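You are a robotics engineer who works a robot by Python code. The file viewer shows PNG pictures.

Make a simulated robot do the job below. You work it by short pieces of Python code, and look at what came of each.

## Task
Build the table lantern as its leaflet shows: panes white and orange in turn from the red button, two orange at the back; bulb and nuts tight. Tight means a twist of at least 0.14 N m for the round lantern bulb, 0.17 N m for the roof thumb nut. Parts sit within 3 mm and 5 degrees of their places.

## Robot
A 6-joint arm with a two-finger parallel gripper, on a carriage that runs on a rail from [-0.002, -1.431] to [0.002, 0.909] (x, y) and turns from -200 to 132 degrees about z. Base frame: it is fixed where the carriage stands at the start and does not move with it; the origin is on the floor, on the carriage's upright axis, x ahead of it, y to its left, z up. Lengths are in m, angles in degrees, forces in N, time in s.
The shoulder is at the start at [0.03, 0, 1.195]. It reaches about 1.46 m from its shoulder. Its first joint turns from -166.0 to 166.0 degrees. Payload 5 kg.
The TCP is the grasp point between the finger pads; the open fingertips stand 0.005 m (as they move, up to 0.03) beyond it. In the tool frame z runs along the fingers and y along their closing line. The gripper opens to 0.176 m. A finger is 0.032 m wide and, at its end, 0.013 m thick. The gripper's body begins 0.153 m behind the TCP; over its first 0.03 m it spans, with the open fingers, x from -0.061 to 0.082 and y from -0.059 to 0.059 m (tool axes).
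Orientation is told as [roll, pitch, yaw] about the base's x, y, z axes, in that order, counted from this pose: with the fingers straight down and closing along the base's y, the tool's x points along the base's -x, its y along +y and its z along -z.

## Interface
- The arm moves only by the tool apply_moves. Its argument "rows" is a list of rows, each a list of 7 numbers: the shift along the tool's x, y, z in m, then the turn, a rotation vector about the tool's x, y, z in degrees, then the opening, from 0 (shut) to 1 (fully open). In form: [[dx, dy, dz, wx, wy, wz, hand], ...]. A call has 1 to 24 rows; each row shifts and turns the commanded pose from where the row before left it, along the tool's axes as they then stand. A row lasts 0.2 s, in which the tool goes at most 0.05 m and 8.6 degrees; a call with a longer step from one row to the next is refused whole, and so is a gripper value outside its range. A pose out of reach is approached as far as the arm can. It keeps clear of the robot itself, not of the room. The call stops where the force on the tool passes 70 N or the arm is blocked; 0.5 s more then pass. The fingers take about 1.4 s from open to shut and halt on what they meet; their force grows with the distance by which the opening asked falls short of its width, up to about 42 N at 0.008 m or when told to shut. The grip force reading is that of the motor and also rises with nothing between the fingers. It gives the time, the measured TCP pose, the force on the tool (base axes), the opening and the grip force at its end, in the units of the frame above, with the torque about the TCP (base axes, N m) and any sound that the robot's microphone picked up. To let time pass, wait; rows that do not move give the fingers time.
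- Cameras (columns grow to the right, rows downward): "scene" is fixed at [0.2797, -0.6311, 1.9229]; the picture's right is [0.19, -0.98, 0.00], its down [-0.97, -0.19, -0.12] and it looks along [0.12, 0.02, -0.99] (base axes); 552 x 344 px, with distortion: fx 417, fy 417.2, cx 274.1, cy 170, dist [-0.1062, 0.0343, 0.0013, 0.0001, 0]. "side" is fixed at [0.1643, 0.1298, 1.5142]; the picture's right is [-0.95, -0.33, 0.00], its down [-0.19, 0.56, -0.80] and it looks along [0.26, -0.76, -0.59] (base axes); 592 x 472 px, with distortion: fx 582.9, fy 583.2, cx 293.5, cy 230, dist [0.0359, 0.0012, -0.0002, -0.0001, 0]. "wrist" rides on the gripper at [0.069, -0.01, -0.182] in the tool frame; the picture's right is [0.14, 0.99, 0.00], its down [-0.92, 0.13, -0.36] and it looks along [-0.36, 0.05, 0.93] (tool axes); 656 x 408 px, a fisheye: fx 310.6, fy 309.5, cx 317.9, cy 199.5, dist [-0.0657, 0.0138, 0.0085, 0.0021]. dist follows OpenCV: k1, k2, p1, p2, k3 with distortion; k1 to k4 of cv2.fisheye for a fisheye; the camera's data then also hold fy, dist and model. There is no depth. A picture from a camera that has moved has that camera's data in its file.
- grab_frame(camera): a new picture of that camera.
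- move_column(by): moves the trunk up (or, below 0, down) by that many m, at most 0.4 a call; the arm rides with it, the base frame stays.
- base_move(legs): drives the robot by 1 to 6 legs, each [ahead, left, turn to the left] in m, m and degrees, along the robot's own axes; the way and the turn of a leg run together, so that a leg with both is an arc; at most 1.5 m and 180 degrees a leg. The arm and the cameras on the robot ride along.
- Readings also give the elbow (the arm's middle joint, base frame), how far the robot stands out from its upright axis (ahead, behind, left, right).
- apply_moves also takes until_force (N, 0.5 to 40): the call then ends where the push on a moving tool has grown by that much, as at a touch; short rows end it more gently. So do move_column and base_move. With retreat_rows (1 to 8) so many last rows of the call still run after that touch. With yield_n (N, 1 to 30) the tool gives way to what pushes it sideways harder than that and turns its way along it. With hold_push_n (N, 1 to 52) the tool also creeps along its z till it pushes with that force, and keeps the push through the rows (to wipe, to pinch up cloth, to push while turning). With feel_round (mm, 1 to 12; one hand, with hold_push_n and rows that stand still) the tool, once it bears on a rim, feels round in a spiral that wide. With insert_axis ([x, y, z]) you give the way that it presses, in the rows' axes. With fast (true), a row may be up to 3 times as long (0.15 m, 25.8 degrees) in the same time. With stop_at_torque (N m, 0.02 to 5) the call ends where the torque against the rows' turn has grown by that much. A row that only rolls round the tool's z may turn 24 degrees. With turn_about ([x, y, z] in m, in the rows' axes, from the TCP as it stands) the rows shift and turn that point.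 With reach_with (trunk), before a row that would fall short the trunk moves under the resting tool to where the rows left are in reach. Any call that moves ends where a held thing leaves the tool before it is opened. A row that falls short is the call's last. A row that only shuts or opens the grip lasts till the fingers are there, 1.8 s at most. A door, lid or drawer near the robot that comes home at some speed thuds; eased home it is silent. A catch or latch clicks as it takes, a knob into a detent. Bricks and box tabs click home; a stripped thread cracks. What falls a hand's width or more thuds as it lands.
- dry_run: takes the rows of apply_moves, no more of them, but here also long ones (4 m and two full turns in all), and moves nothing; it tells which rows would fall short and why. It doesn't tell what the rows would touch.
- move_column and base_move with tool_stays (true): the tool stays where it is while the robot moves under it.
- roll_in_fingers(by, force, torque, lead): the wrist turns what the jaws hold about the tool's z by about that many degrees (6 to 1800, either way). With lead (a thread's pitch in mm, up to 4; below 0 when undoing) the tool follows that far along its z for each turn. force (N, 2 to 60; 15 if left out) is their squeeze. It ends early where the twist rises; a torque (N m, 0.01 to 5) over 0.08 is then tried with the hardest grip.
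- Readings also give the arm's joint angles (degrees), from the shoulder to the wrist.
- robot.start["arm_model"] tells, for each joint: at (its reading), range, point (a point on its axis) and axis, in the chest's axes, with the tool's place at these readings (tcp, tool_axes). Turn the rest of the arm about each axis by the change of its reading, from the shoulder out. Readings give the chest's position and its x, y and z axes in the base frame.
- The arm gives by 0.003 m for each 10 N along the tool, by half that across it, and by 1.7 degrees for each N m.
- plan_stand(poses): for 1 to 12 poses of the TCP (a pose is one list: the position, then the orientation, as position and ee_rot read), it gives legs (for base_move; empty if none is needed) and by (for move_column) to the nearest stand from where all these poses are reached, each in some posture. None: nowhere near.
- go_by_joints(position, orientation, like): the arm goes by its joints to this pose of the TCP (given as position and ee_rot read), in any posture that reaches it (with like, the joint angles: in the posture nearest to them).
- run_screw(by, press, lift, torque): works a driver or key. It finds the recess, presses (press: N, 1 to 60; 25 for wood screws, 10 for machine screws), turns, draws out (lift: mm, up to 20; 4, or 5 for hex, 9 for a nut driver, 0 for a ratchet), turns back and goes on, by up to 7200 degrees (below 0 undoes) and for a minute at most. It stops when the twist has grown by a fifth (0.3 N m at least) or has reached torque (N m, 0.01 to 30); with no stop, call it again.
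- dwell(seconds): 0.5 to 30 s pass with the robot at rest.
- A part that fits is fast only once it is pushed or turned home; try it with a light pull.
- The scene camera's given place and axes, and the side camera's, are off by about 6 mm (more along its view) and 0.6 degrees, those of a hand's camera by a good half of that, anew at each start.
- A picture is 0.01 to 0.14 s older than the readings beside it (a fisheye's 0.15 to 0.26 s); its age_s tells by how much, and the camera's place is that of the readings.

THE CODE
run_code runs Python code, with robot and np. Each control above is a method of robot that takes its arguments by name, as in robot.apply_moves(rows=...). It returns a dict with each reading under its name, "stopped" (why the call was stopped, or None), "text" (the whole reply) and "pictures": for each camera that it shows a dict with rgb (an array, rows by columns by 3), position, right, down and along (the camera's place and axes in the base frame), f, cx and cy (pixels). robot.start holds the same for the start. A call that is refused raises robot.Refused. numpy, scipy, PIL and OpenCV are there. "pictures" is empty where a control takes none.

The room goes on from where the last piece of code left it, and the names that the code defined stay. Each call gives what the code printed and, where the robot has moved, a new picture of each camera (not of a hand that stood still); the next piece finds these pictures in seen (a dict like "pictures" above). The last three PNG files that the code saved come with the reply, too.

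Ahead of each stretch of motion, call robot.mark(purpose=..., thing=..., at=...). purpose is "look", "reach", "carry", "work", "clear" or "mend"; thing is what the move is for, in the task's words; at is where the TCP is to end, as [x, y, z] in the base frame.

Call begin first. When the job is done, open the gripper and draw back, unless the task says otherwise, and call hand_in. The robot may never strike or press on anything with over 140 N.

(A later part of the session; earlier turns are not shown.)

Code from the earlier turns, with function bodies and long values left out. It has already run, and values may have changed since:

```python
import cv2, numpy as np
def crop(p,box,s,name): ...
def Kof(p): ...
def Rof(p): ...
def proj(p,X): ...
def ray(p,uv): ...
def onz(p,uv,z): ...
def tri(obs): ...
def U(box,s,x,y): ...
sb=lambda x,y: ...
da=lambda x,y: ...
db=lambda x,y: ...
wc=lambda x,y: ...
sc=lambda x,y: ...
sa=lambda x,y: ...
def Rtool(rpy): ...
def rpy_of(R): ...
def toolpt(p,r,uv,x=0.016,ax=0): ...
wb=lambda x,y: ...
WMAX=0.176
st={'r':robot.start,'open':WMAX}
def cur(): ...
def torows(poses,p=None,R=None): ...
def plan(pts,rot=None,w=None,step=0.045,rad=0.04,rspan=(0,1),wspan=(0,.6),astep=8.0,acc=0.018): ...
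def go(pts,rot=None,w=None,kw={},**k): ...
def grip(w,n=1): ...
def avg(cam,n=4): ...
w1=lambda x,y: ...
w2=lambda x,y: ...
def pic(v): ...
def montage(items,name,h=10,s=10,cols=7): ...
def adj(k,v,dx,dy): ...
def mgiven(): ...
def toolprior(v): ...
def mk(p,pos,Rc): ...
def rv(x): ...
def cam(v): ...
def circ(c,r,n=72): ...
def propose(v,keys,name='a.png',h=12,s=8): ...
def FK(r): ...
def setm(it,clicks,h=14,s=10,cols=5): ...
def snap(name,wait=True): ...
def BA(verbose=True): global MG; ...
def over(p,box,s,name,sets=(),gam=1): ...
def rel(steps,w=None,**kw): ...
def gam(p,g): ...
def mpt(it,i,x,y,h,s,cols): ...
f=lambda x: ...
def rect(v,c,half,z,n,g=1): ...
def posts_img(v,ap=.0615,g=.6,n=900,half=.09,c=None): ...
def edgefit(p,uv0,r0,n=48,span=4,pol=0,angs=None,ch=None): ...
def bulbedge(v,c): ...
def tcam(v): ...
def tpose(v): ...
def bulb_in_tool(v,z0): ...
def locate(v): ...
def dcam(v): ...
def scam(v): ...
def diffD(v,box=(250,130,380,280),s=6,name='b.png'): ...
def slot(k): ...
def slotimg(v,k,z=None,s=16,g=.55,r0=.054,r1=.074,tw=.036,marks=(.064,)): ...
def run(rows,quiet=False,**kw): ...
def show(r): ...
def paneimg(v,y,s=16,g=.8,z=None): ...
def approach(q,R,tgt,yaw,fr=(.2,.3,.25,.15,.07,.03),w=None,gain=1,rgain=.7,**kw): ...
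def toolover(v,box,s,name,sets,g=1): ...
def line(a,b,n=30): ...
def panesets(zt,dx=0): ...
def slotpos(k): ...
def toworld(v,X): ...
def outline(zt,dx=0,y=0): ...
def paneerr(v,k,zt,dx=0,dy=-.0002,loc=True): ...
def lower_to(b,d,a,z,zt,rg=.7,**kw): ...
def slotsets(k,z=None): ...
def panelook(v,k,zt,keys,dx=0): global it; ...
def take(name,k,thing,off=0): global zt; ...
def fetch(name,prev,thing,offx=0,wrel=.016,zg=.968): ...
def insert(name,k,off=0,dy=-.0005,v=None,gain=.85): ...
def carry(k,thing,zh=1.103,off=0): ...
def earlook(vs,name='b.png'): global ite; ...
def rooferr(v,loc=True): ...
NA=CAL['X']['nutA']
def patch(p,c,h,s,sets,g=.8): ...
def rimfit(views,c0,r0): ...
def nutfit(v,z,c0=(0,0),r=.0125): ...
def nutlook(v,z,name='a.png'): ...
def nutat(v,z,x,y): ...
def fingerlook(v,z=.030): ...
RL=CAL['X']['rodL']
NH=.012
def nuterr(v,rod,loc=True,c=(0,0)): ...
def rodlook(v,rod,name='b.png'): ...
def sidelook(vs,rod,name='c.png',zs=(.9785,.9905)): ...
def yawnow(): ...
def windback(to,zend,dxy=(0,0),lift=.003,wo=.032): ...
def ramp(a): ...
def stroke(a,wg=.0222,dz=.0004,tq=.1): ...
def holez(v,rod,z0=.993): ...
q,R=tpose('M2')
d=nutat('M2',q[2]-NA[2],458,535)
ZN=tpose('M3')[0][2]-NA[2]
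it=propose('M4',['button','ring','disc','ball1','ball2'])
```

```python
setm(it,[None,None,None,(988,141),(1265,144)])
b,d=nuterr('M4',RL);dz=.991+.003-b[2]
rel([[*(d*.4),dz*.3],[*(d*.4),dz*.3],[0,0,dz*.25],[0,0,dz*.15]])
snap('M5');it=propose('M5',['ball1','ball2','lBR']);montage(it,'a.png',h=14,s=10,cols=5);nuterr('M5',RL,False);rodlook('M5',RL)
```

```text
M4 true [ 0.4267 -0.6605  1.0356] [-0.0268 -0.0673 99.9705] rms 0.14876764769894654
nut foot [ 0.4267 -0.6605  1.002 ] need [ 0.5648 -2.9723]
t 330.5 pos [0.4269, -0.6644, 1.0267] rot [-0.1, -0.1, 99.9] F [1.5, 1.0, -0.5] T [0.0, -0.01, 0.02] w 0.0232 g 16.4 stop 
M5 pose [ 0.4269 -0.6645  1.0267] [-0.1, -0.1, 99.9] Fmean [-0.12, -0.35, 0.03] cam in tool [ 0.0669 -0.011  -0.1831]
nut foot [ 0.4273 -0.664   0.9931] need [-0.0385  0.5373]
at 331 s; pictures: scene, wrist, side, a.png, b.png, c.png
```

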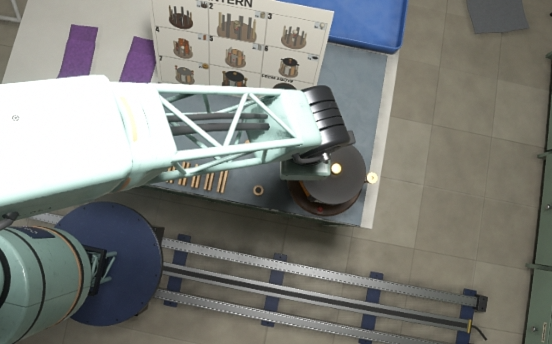

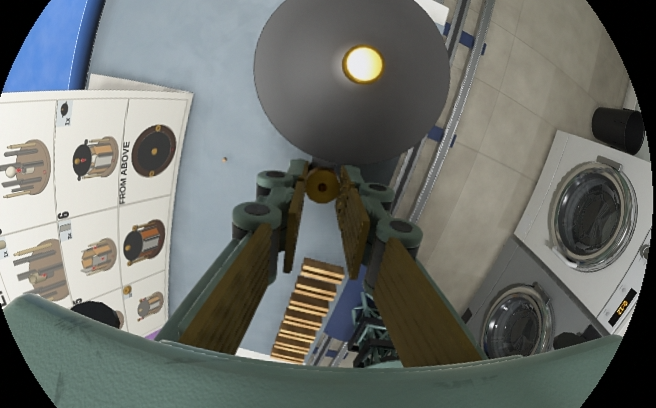

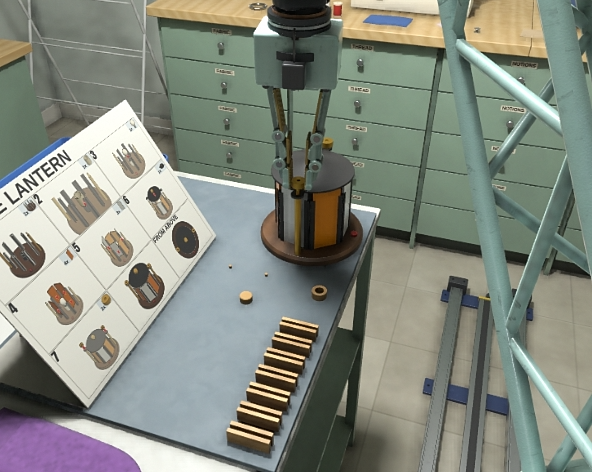

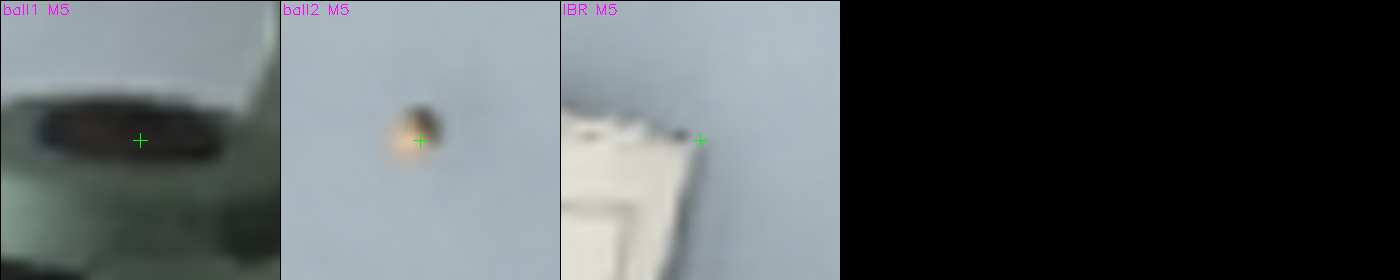

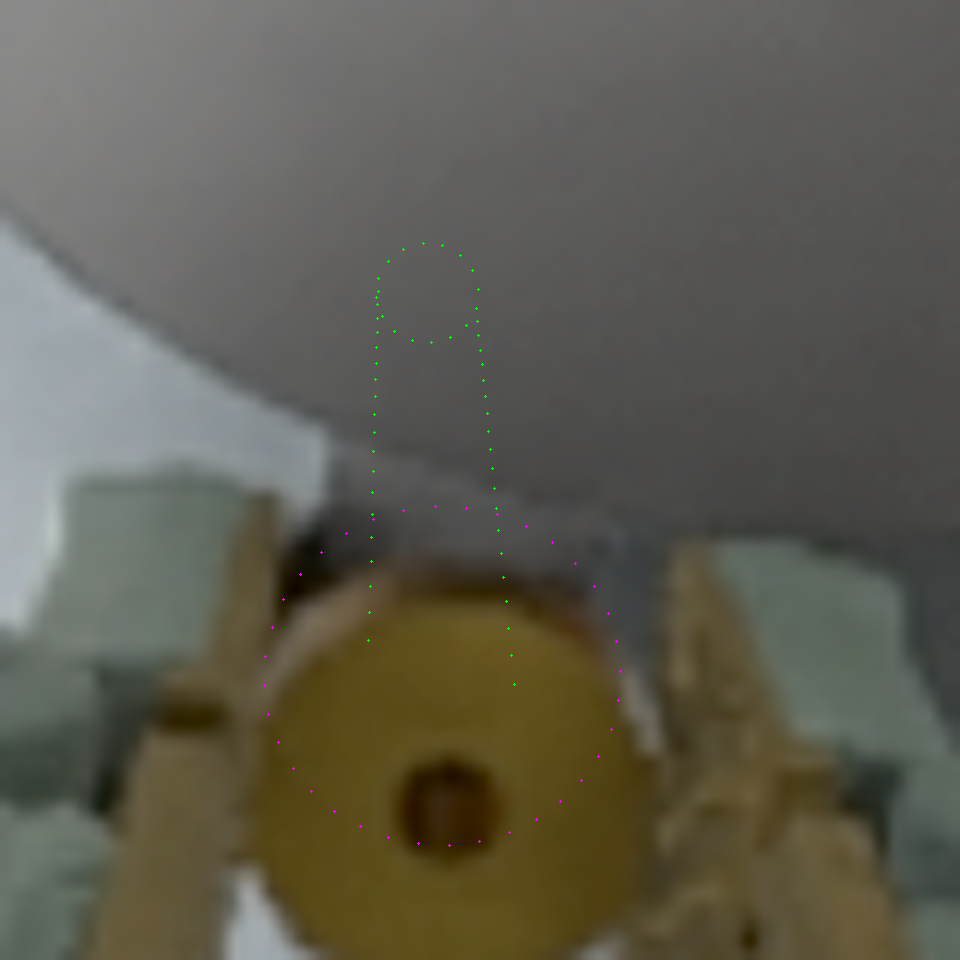

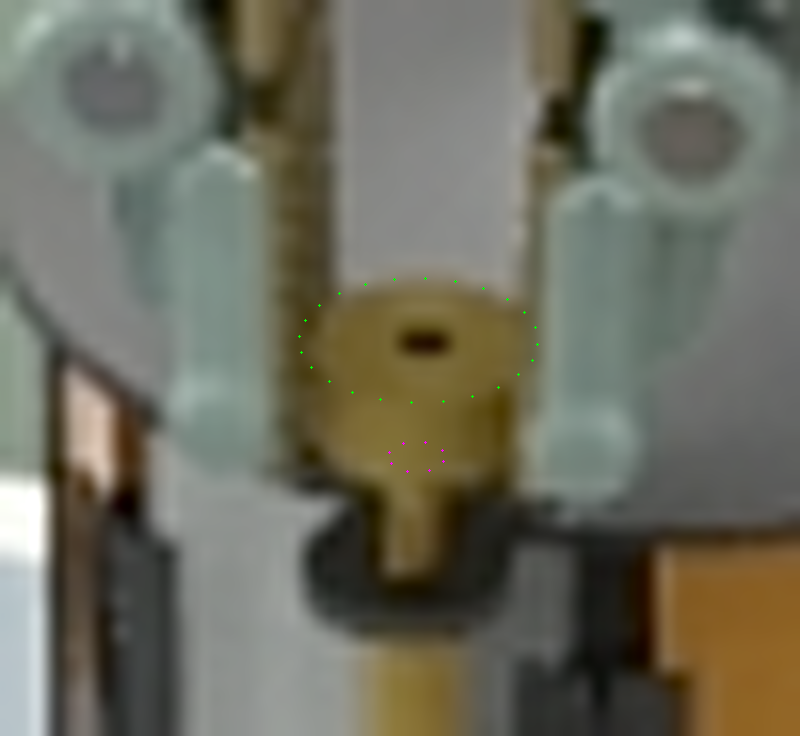

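```python
setm(it,[None,(408,146),None])
b,d=nuterr('M5',RL)
rel([[*(d*.75),-.0003]]+[[0,0,-.001]]*12,until_force=3.5)
snap('M6');nuterr('M6',RL,False);rodlook('M6',RL)
```

```text
M5 true [ 0.4265 -0.6646  1.0262] [ 0.0169 -0.0181 99.9787] rms 0.23101554001087266
nut foot [ 0.4265 -0.6646  0.9927] need [0.7631 1.183 ]
t 333.4 pos [0.4266, -0.6631, 1.0176] rot [-0.1, -0.1, 99.9] F [0.5, 0.3, -0.7] T [0.0, 0.0, 0.0] w 0.0232 g 15.9 stop stopped in row 10: the force on the tool changed by as much as was asked; the commanded po
M6 pose [ 0.4267 -0.6632  1.0176] [0.1, -0.2, 99.9] Fmean [-0.11, 1.01, -0.28] cam in tool [ 0.0679 -0.0104 -0.1825]
nut foot [ 0.4269 -0.6629  0.9837] need [ 0.2976 -0.5067]
at 334 s; pictures: scene, wrist, side, b.png, c.png
```

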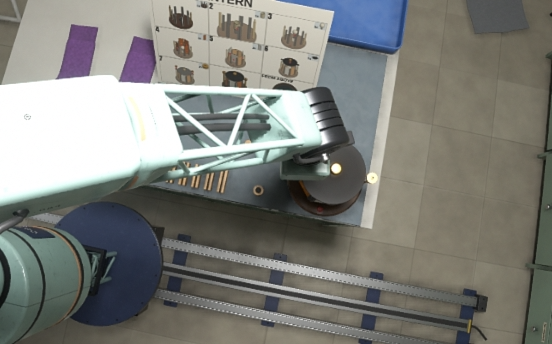

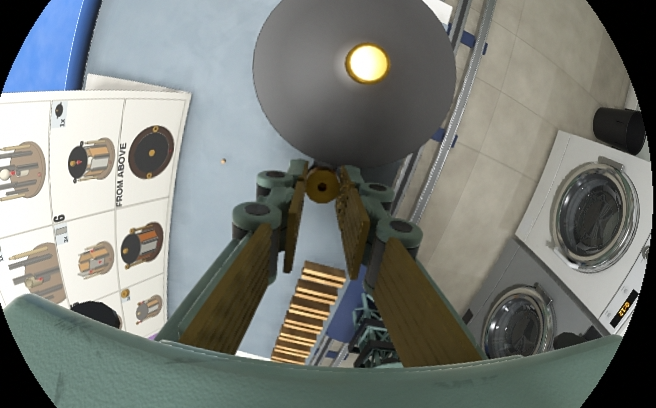

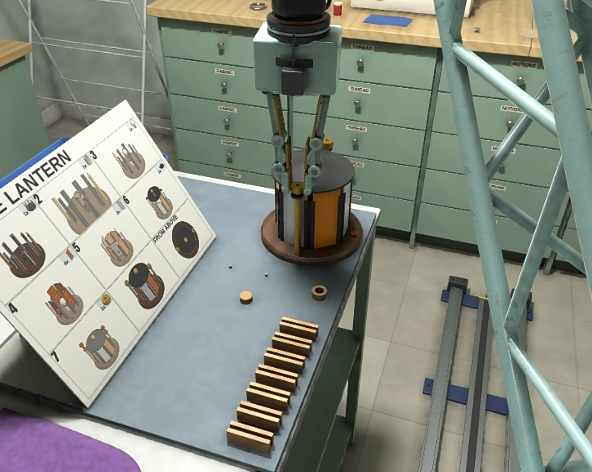

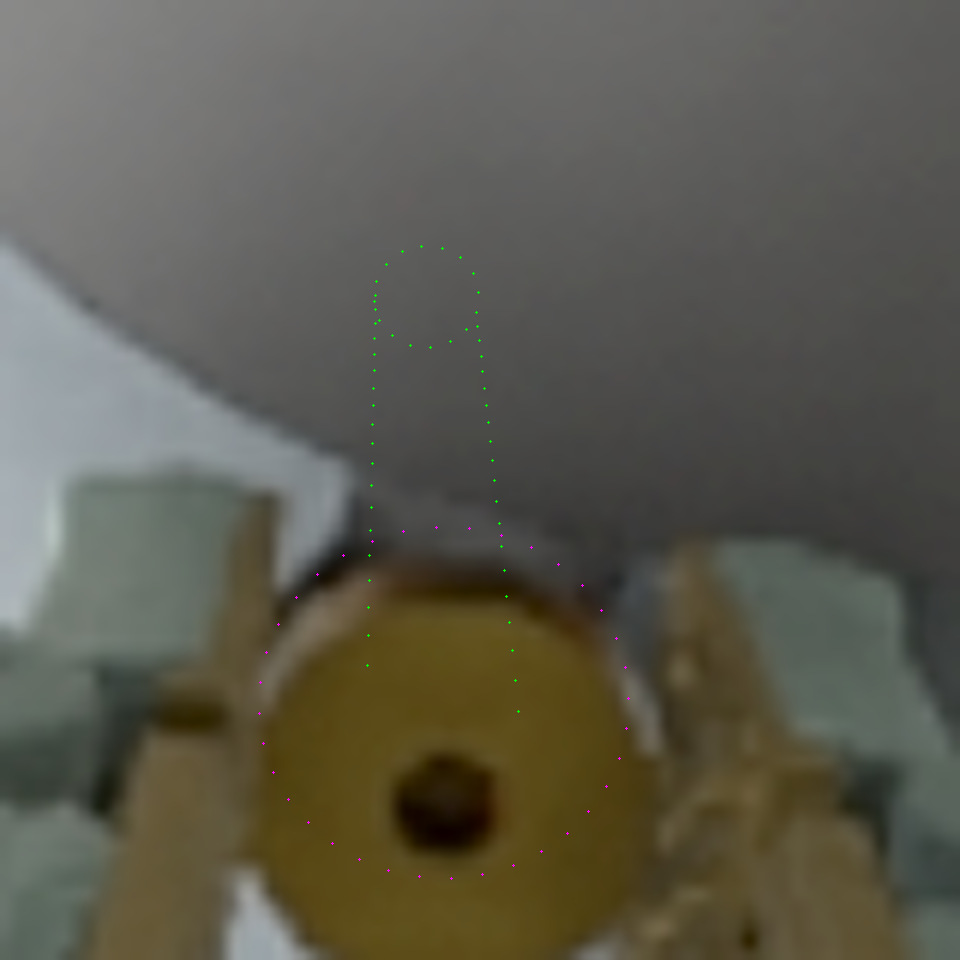

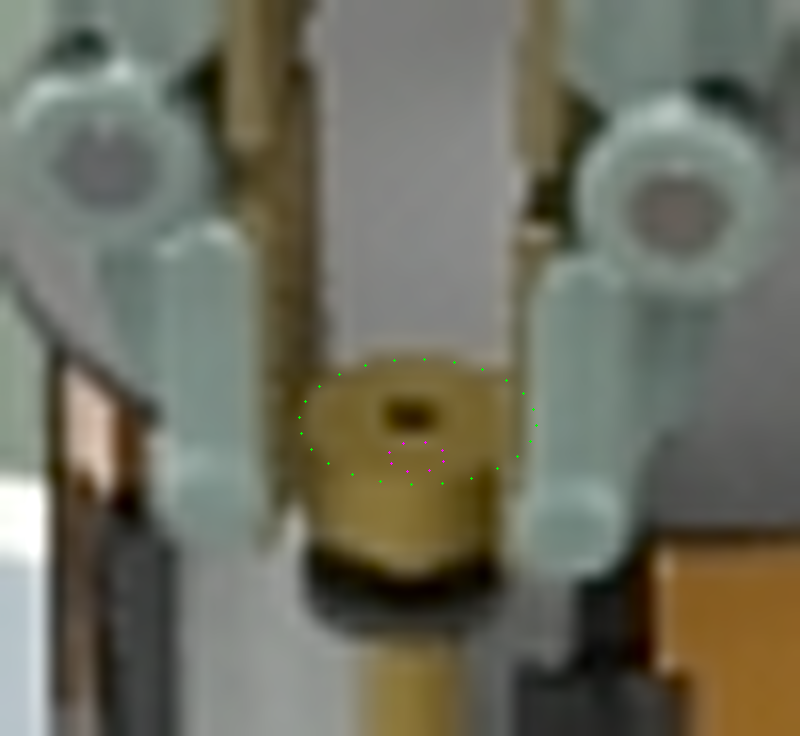

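```python
robot.mark(purpose='work',thing='roof thumb nut',at=[float(RL[0]),float(RL[1]),1.016])
w=st['open']/WMAX
r=run([[0,0,0,0,0,float(305*f_),w] for f_ in ramp(305)],hold_push_n=3,stop_at_torque=0.14)
if not r['stopped']:
    windback(100,1.0168,lift=.002)
    snap('M7');print(holez('M6',RL,.995),holez('M7',RL,.995));sidelook(['M6','M7'],RL);nutlook('M7',ZN)
```

```text
t 339.7 pos [0.4266, -0.6647, 1.0155] rot [0.0, -0.1, 154.8] F [-0.9, 0.5, 3.3] T [0.13, 0.15, -0.02] w 0.0232 g 16.7 stop 
t 344.1 pos [0.4253, -0.6652, 1.0168] rot [0.0, -0.1, 100.3] F [-0.7, -0.3, 1.2] T [-0.02, -0.02, -0.02] w 0.0318 g 0.2 stop 
M7 pose [ 0.4252 -0.6652  1.0169] [0.0, -0.2, 100.0] Fmean [0.13, 0.44, 0.23] cam in tool [ 0.0676 -0.0121 -0.183 ]
0.996 0.9953
at 345 s; pictures: scene, wrist, side, c.png, a.png
```

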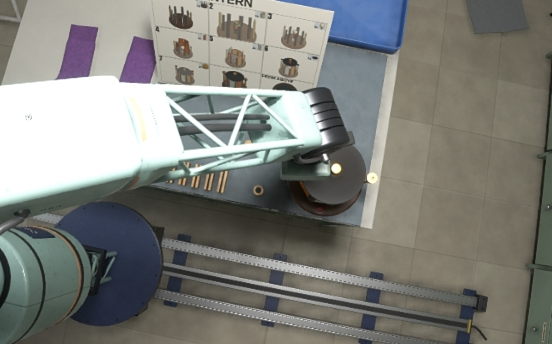

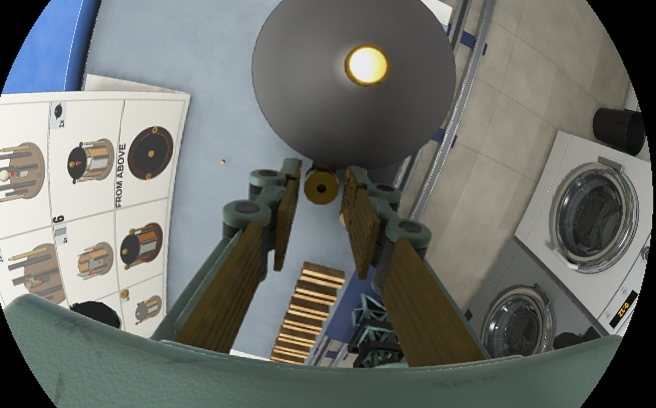

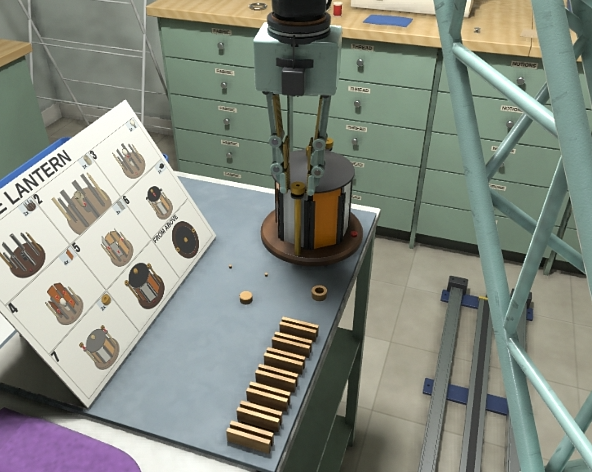

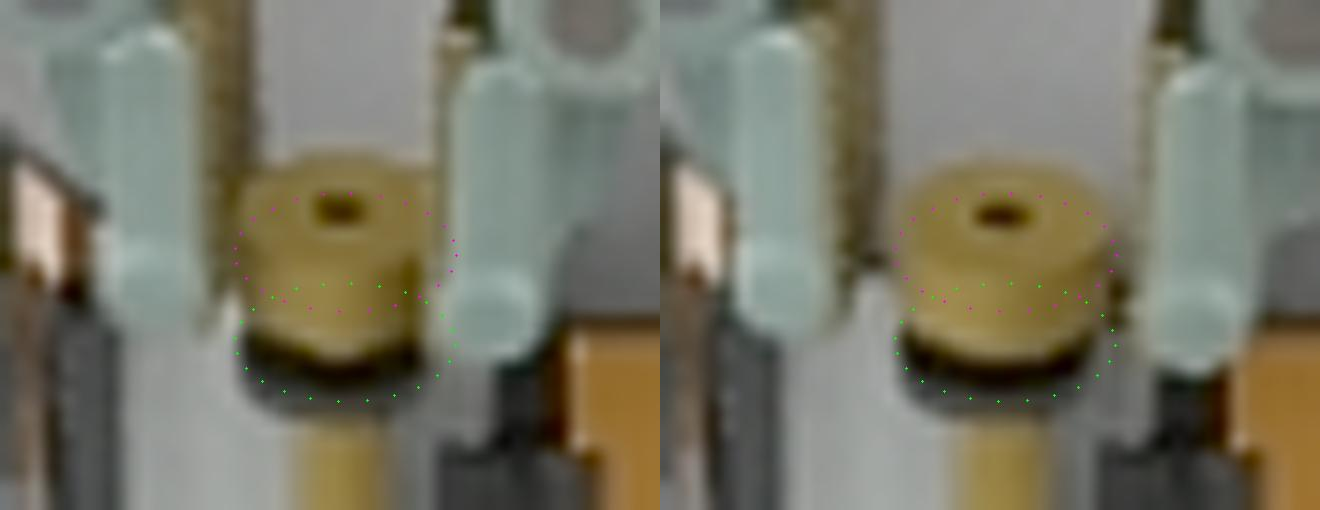

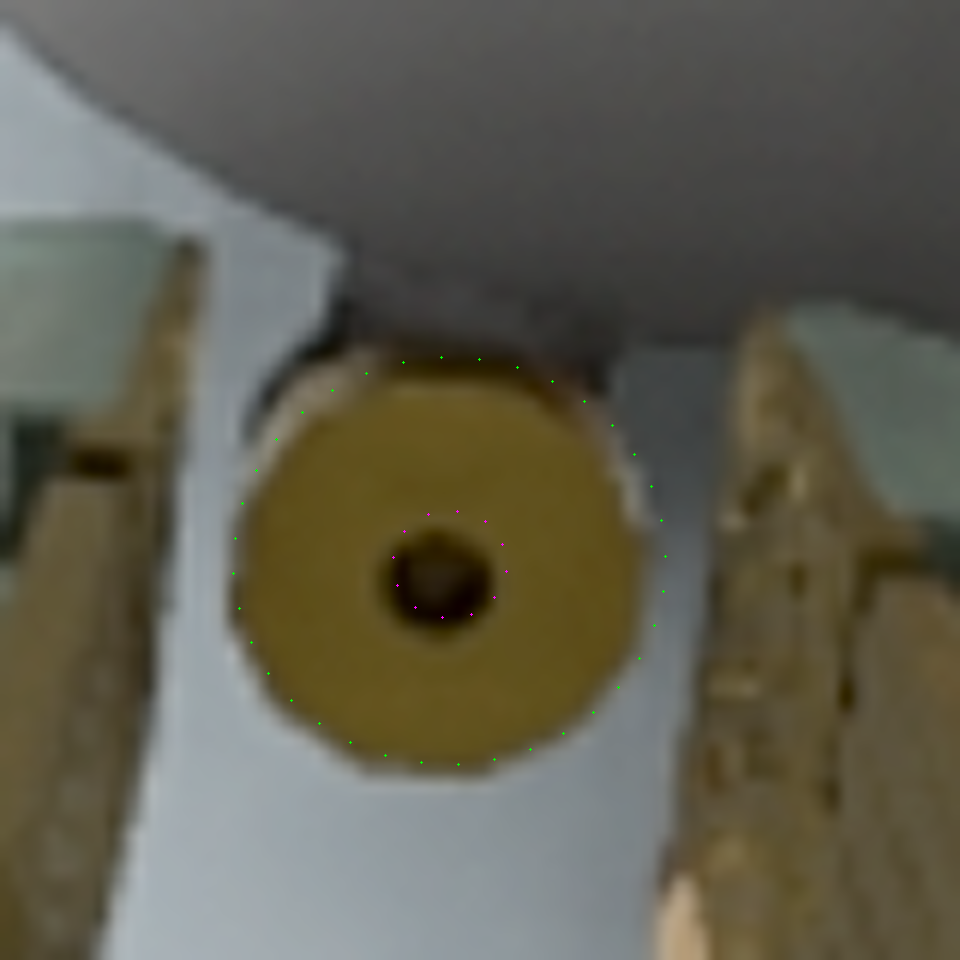

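```python
d=nutat('M7',tpose('M7')[0][2]-.9947,438,581)
rel([[*(d*.6),0]])
tot=305
for i in range(3):
    r=stroke(305,wg=.0212,dz=0)
    tot+=100-yawnow()
    if r['stopped']: break
    windback(100,1.0166,lift=.002,dxy=tuple(np.clip(np.array(r['contact_force'][:2])*.00008,-.0005,.0005)))
if not r['stopped']:
    r=stroke(165,wg=.0212,dz=0);tot+=100-yawnow()
snap('M8');print(tot,yawnow());sidelook(['M7','M8'],RL);nutlook('M8',ZN)
```

```text
nut in tool [-0.0013 -0.0005  0.0221] world offset [ 0.0002  0.0014 -0.0221]
t 345.0 pos [0.4272, -0.6637, 1.017] rot [0.0, -0.1, 100.0] F [0.1, 0.3, -0.2] T [-0.02, 0.0, -0.02] w 0.0318 g 0.0 stop 
t 345.6 pos [0.4276, -0.6637, 1.0169] rot [0.0, -0.1, 100.0] F [0.8, -0.1, -0.1] T [0.0, -0.02, 0.0] w 0.0246 g 12.1 stop 
   | mean force: [0.55, -0.09, 0.01]
t 349.7 pos [0.4276, -0.6638, 1.0165] rot [0.0, -0.1, 154.8] F [-0.7, 3.6, 0.0] T [0.05, 0.01, 0.04] w 0.0242 g 11.7 stop 
t 354.3 pos [0.4268, -0.6635, 1.0173] rot [0.2, 0.2, 100.7] F [-0.1, 0.3, 0.8] T [-0.02, 0.04, -0.04] w 0.032 g 0.1 stop 
t 355.0 pos [0.4265, -0.6634, 1.0171] rot [0.1, 0.0, 100.4] F [-0.4, -0.1, 0.3] T [-0.02, -0.04, -0.05] w 0.0245 g 12.3 stop 
   | mean force: [-0.72, 0.25, -0.17]
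t 359.1 pos [0.427, -0.6639, 1.0162] rot [0.2, 0.4, 155.3] F [4.9, -0.9, 0.0] T [-0.01, -0.09, 0.02] w 0.0231 g 7.9 stop 
t 364.0 pos [0.4271, -0.662, 1.018] rot [0.0, 0.2, 100.5] F [-0.2, 0.0, -0.4] T [-0.04, 0.0, 0.01] w 0.0319 g 0.1 stop 
t 364.6 pos [0.4271, -0.6621, 1.0179] rot [0.0, 0.3, 100.5] F [-0.3, 0.9, 0.7] T [0.0, 0.02, -0.02] w 0.0243 g 12.2 stop 
   | mean force: [-0.25, 0.38, 0.33]
t 368.7 pos [0.4275, -0.6625, 1.0178] rot [0.4, 0.2, 154.7] F [5.1, -2.6, -0.3] T [-0.06, -0.09, 0.02] w 0.0234 g 8.7 stop 
t 373.6 pos [0.4284, -0.6633, 1.0168] rot [0.1, 0.0, 100.9] F [0.5, 0.1, -0.8] T [0.0, 0.01, -0.04] w 0.032 g 0.1 stop 
t 374.4 pos [0.4281, -0.6633, 1.0167] rot [0.0, 0.1, 100.2] F [-0.2, 0.5, 0.1] T [0.01, 0.02, 0.01] w 0.0245 g 11.5 stop 
   | mean force: [-0.24, 0.5, -0.36]
t 377.0 pos [0.4271, -0.665, 1.0162] rot [0.1, -0.2, -64.9] F [-0.5, 0.5, 3.8] T [0.04, 0.05, 0.02] w 0.0233 g 8.7 stop 
M8 pose [ 0.4271 -0.665   1.0162] [-0.1, -0.3, -64.7] Fmean [0.07, 0.5, 2.45] cam in tool [ 0.0699 -0.0083 -0.1831]
1385.1000000000001 -64.7
at 378 s; pictures: scene, wrist, side, c.png, a.png
```

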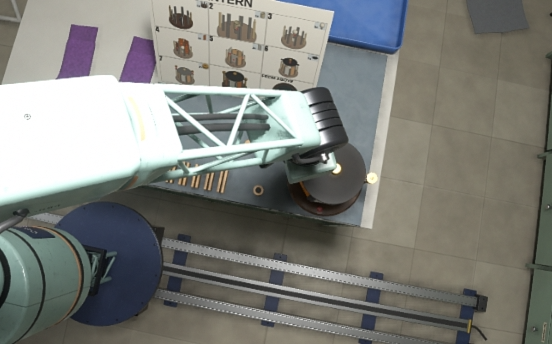

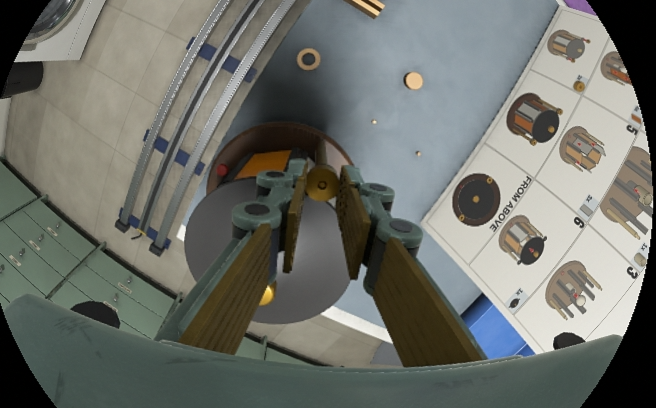

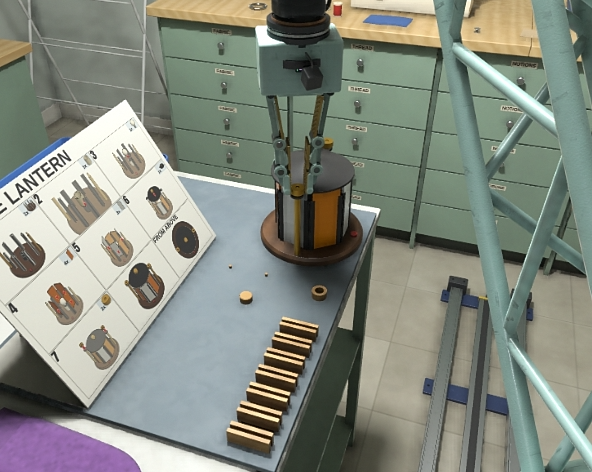

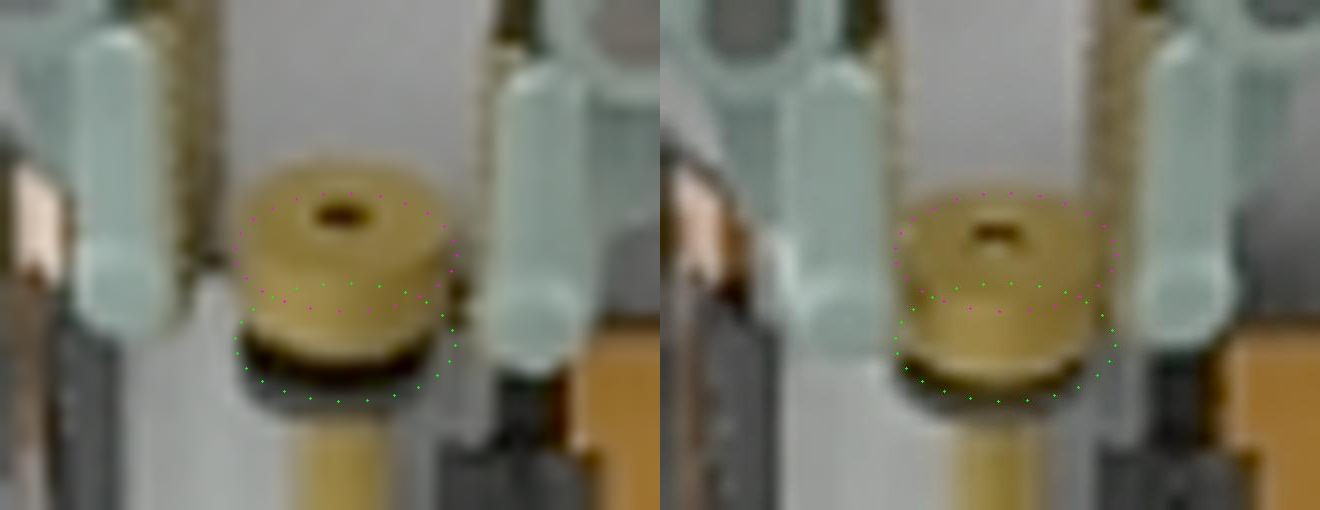

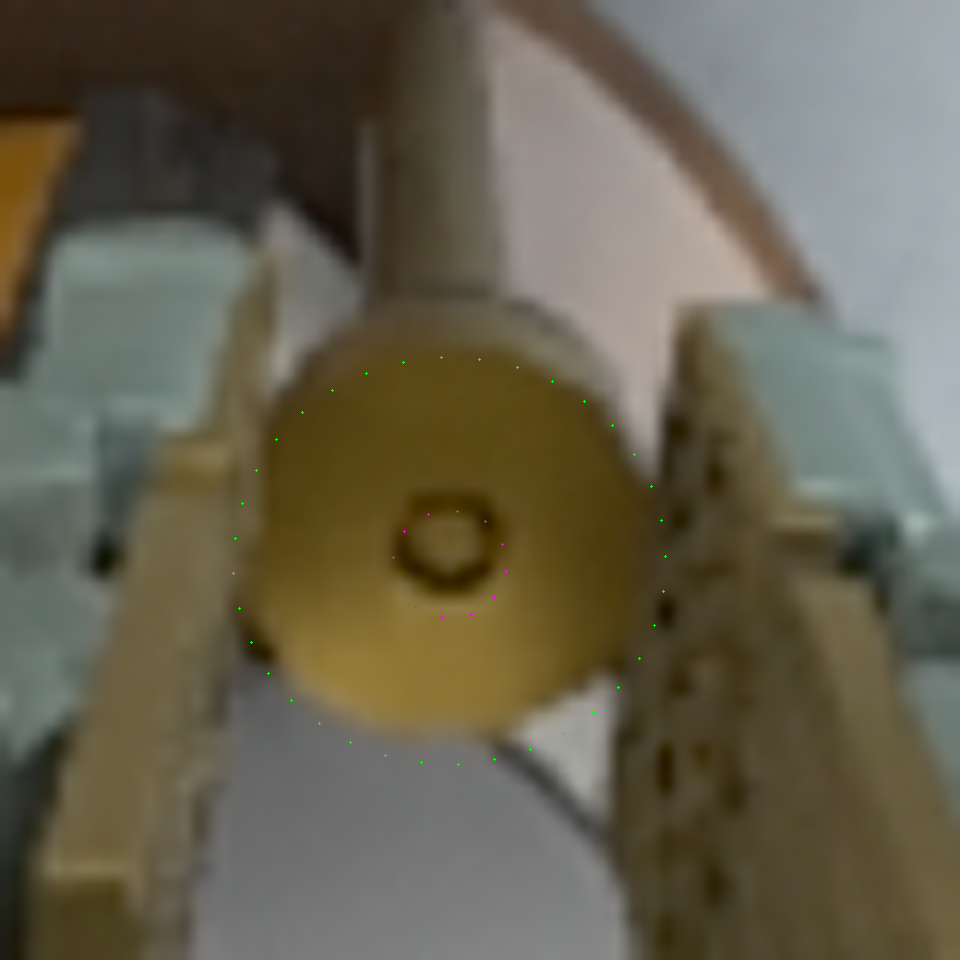

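```python
w=st['open']/WMAX
r=run([[0,0,0,0,0,8,w]]*17,stop_at_torque=.1);print(yawnow())
if r['stopped']:
    r=robot.roll_in_fingers(by=40,force=40,torque=0.25,lead=1.0);st['r']=r;show(r);st['open']=r['gripper_width']
snap('M9');print(yawnow());sidelook(['M8','M9'],RL);nutlook('M9',ZN)
```

```text
t 378.7 pos [0.4269, -0.6649, 1.0162] rot [0.0, -0.4, -84.0] F [-0.2, -0.4, 0.1] T [-0.02, -0.02, -0.04] w 0.0233 g 7.8 stop stopped in row 4: the torque grew by the amount asked; the commanded pose is now the measu
-84.0
t 385.6 pos [0.4268, -0.6646, 1.016] rot [-0.1, -0.4, -100.6] F [0.4, 0.4, 0.8] T [0.0, 0.01, -0.02] w 0.0352 g 0.0 stop the twist at the wrist rose to the torque asked for
   | mean force: [0.37, 0.04, 0.15]
   | fingers rolled: 12.0
   | strokes: 2
M9 pose [ 0.4268 -0.6646  1.016 ] [-0.1, -0.4, -100.5] Fmean [0.29, 0.42, -0.26] cam in tool [ 0.0707 -0.009  -0.1831]
-100.5
at 386 s; pictures: scene, wrist, side, c.png, a.png
```

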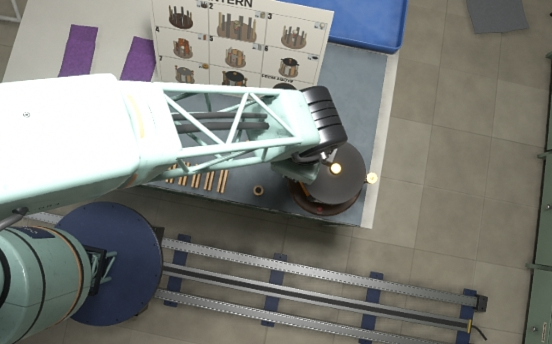

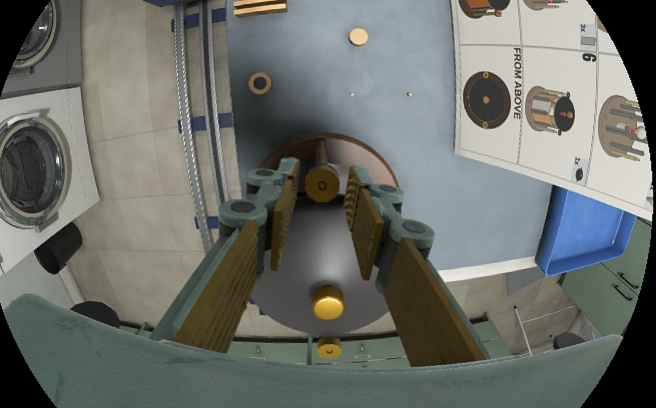

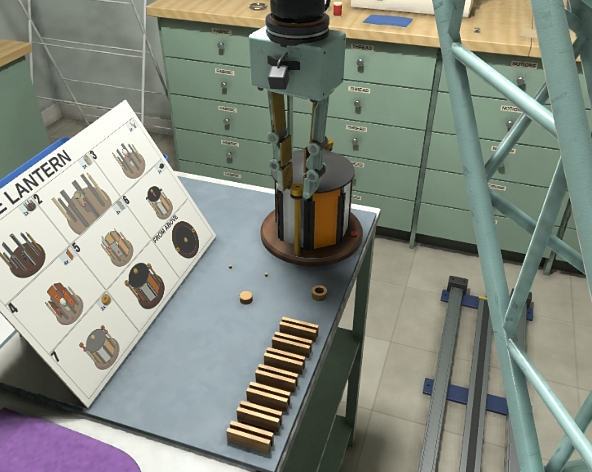

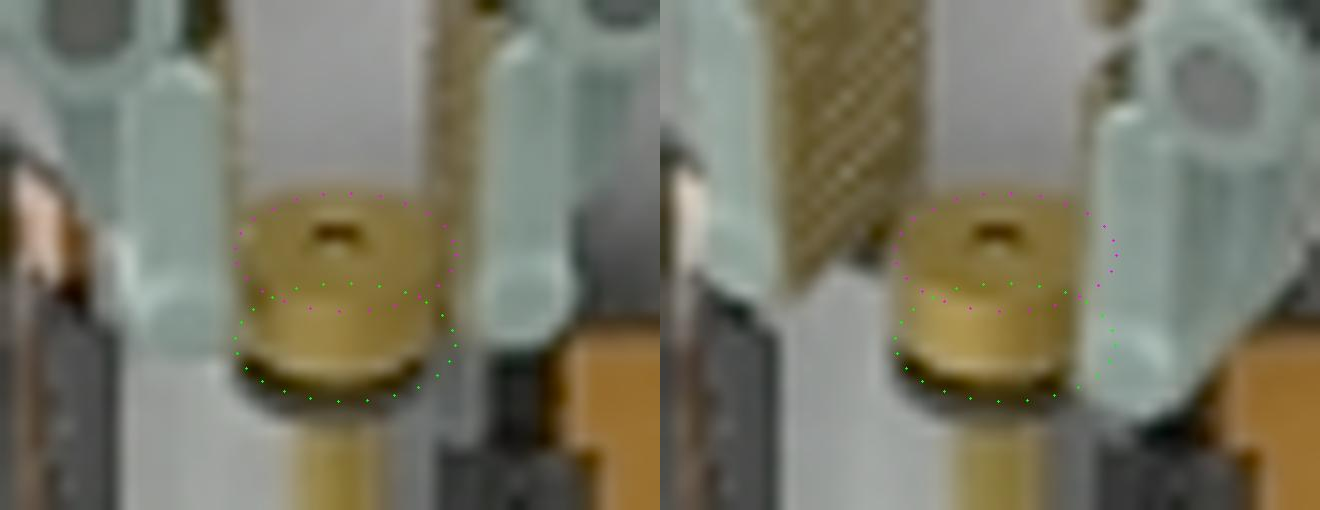

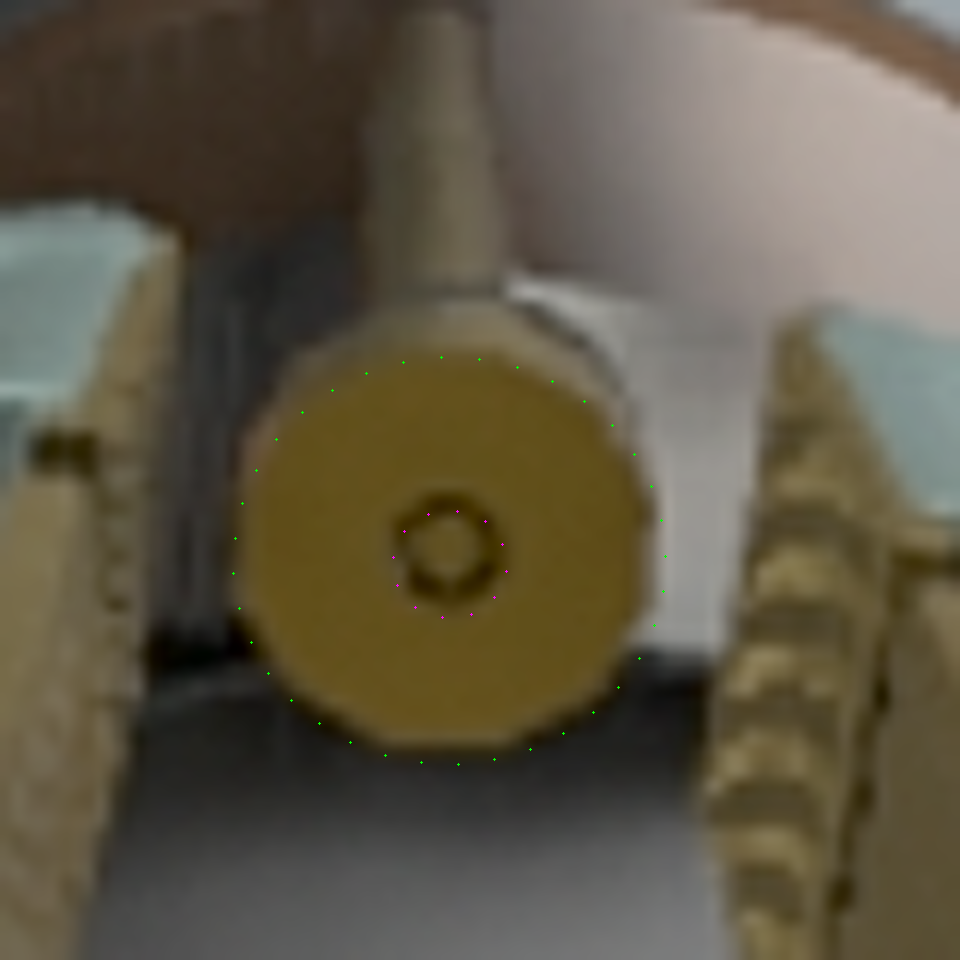

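```python
robot.mark(purpose='clear', thing='roof thumb nut', at=[0.28,-0.60,1.16])
q,R=cur()
print(q)
r=go([[q[0],q[1],1.12],[0.28,-0.60,1.16]], w=0.176, wspan=(.4,1))
print(cur())
```

```text
[ 0.4268 -0.6646  1.016 ]
t 388.4 pos [0.2823, -0.5986, 1.1601] rot [0.2, -0.4, -100.6] F [0.6, -0.7, 0.6] T [0.01, 0.12, 0.03] w 0.1761 g 0.0 stop 
(array([ 0.2823, -0.5986,  1.1601]), array([[ 0.1839,  0.9829,  0.0021],
       [ 0.9829, -0.1839, -0.0075],
       [-0.007 ,  0.0035, -1.    ]]))
at 388 s; pictures: scene, wrist, side
```

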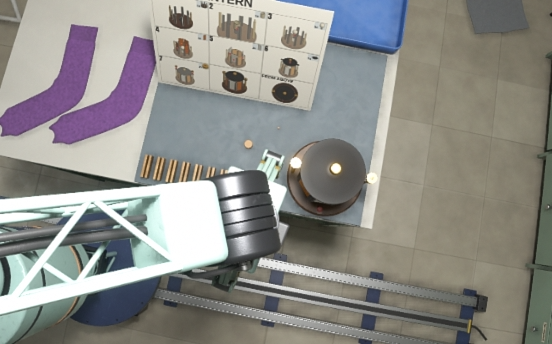

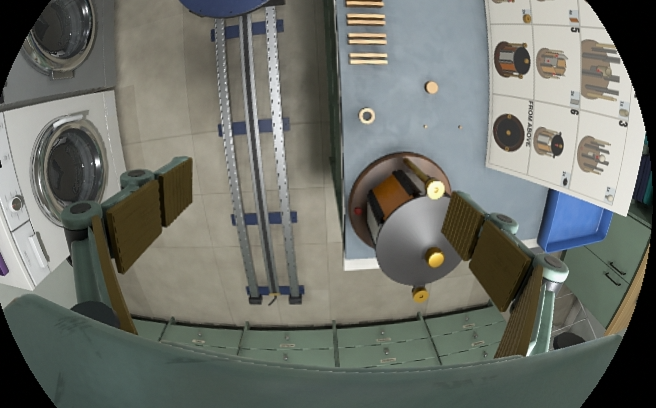

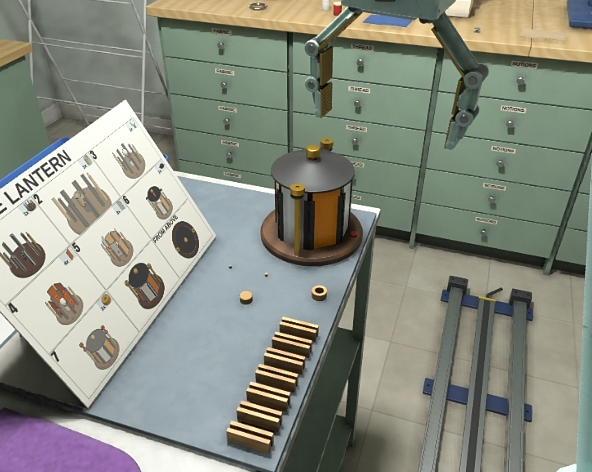

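```python
crop(seen['side'],(245,125,385,275),6,'a.png')
crop(seen['wrist'],(335,140,475,315),5,'b.png')
crop(seen['scene'],(150,0,340,115),6,'c.png')
```

```text
at 388 s; pictures: a.png, b.png, c.png
```

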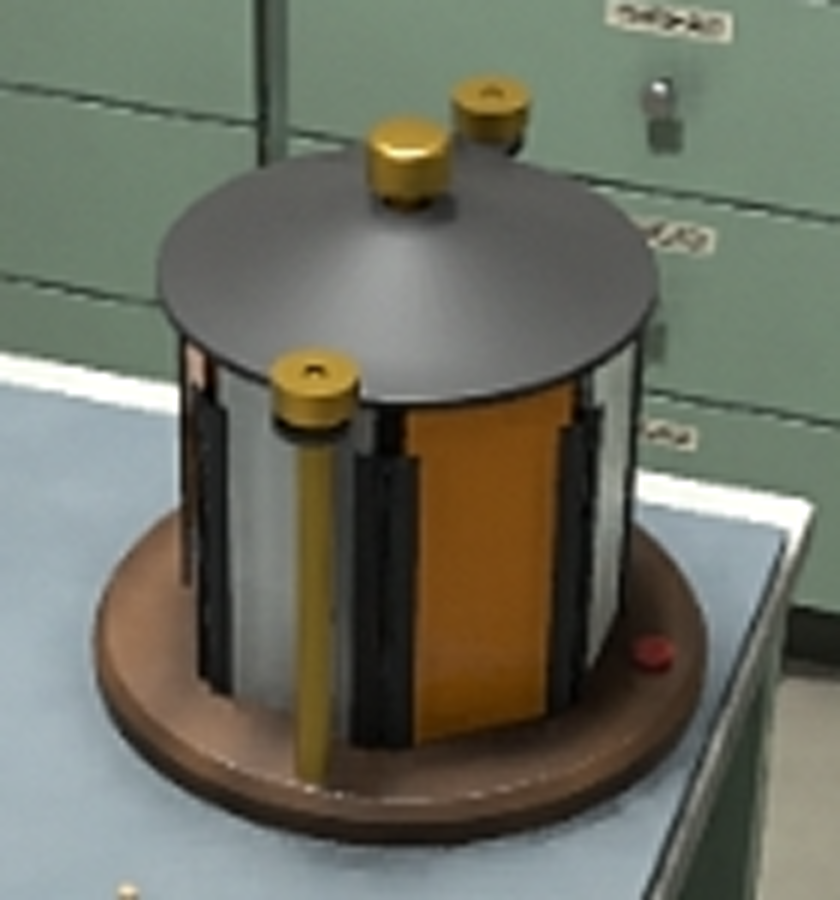

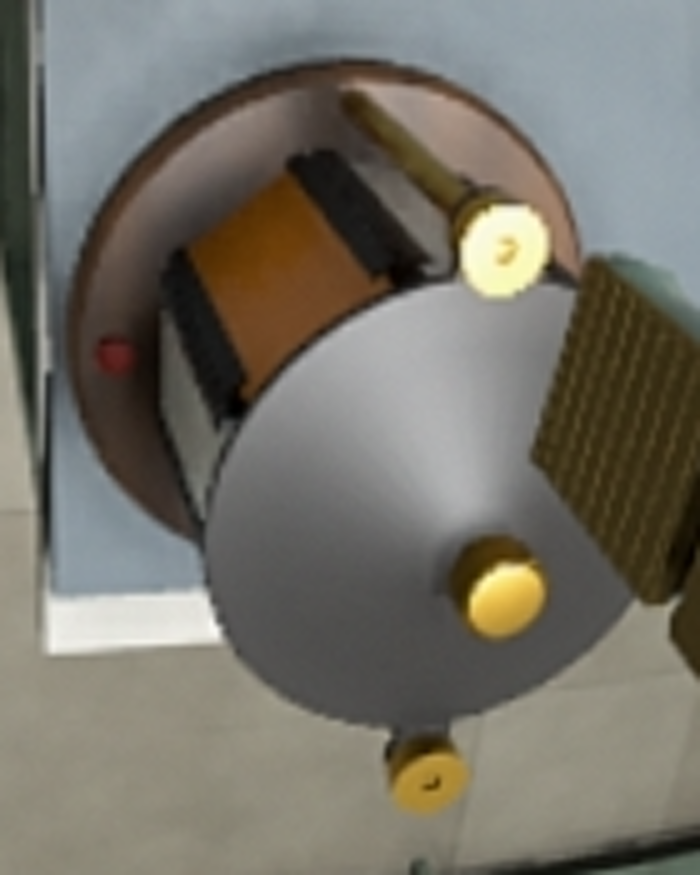

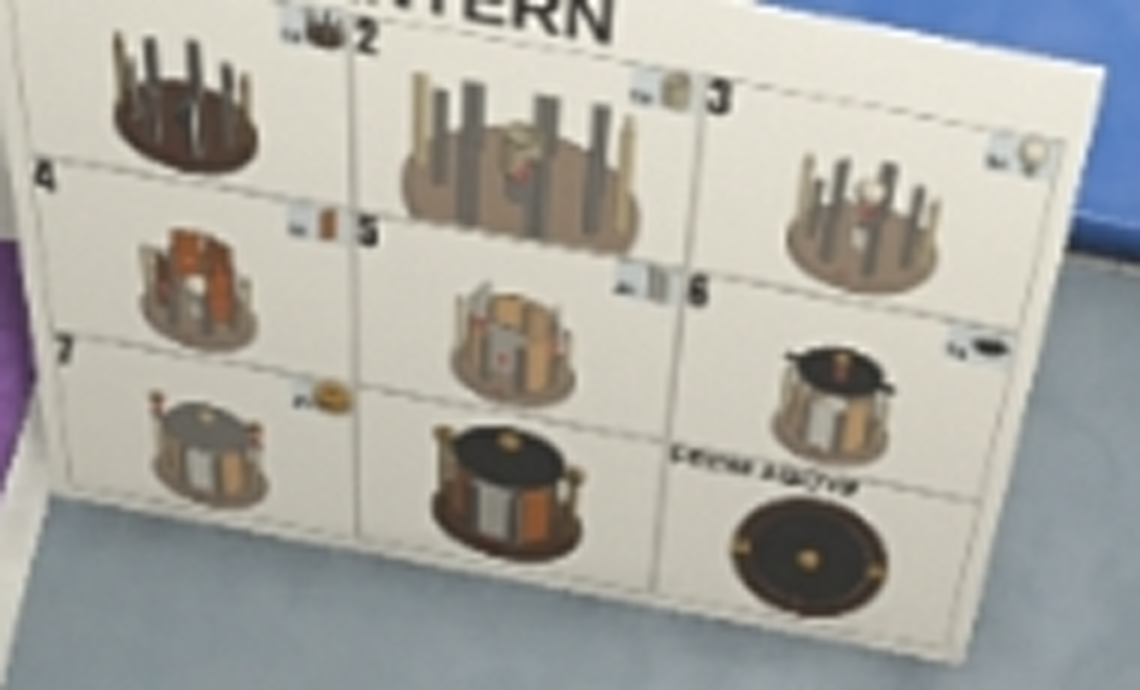

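Request:
hand_in()

```text
Handed in.
```

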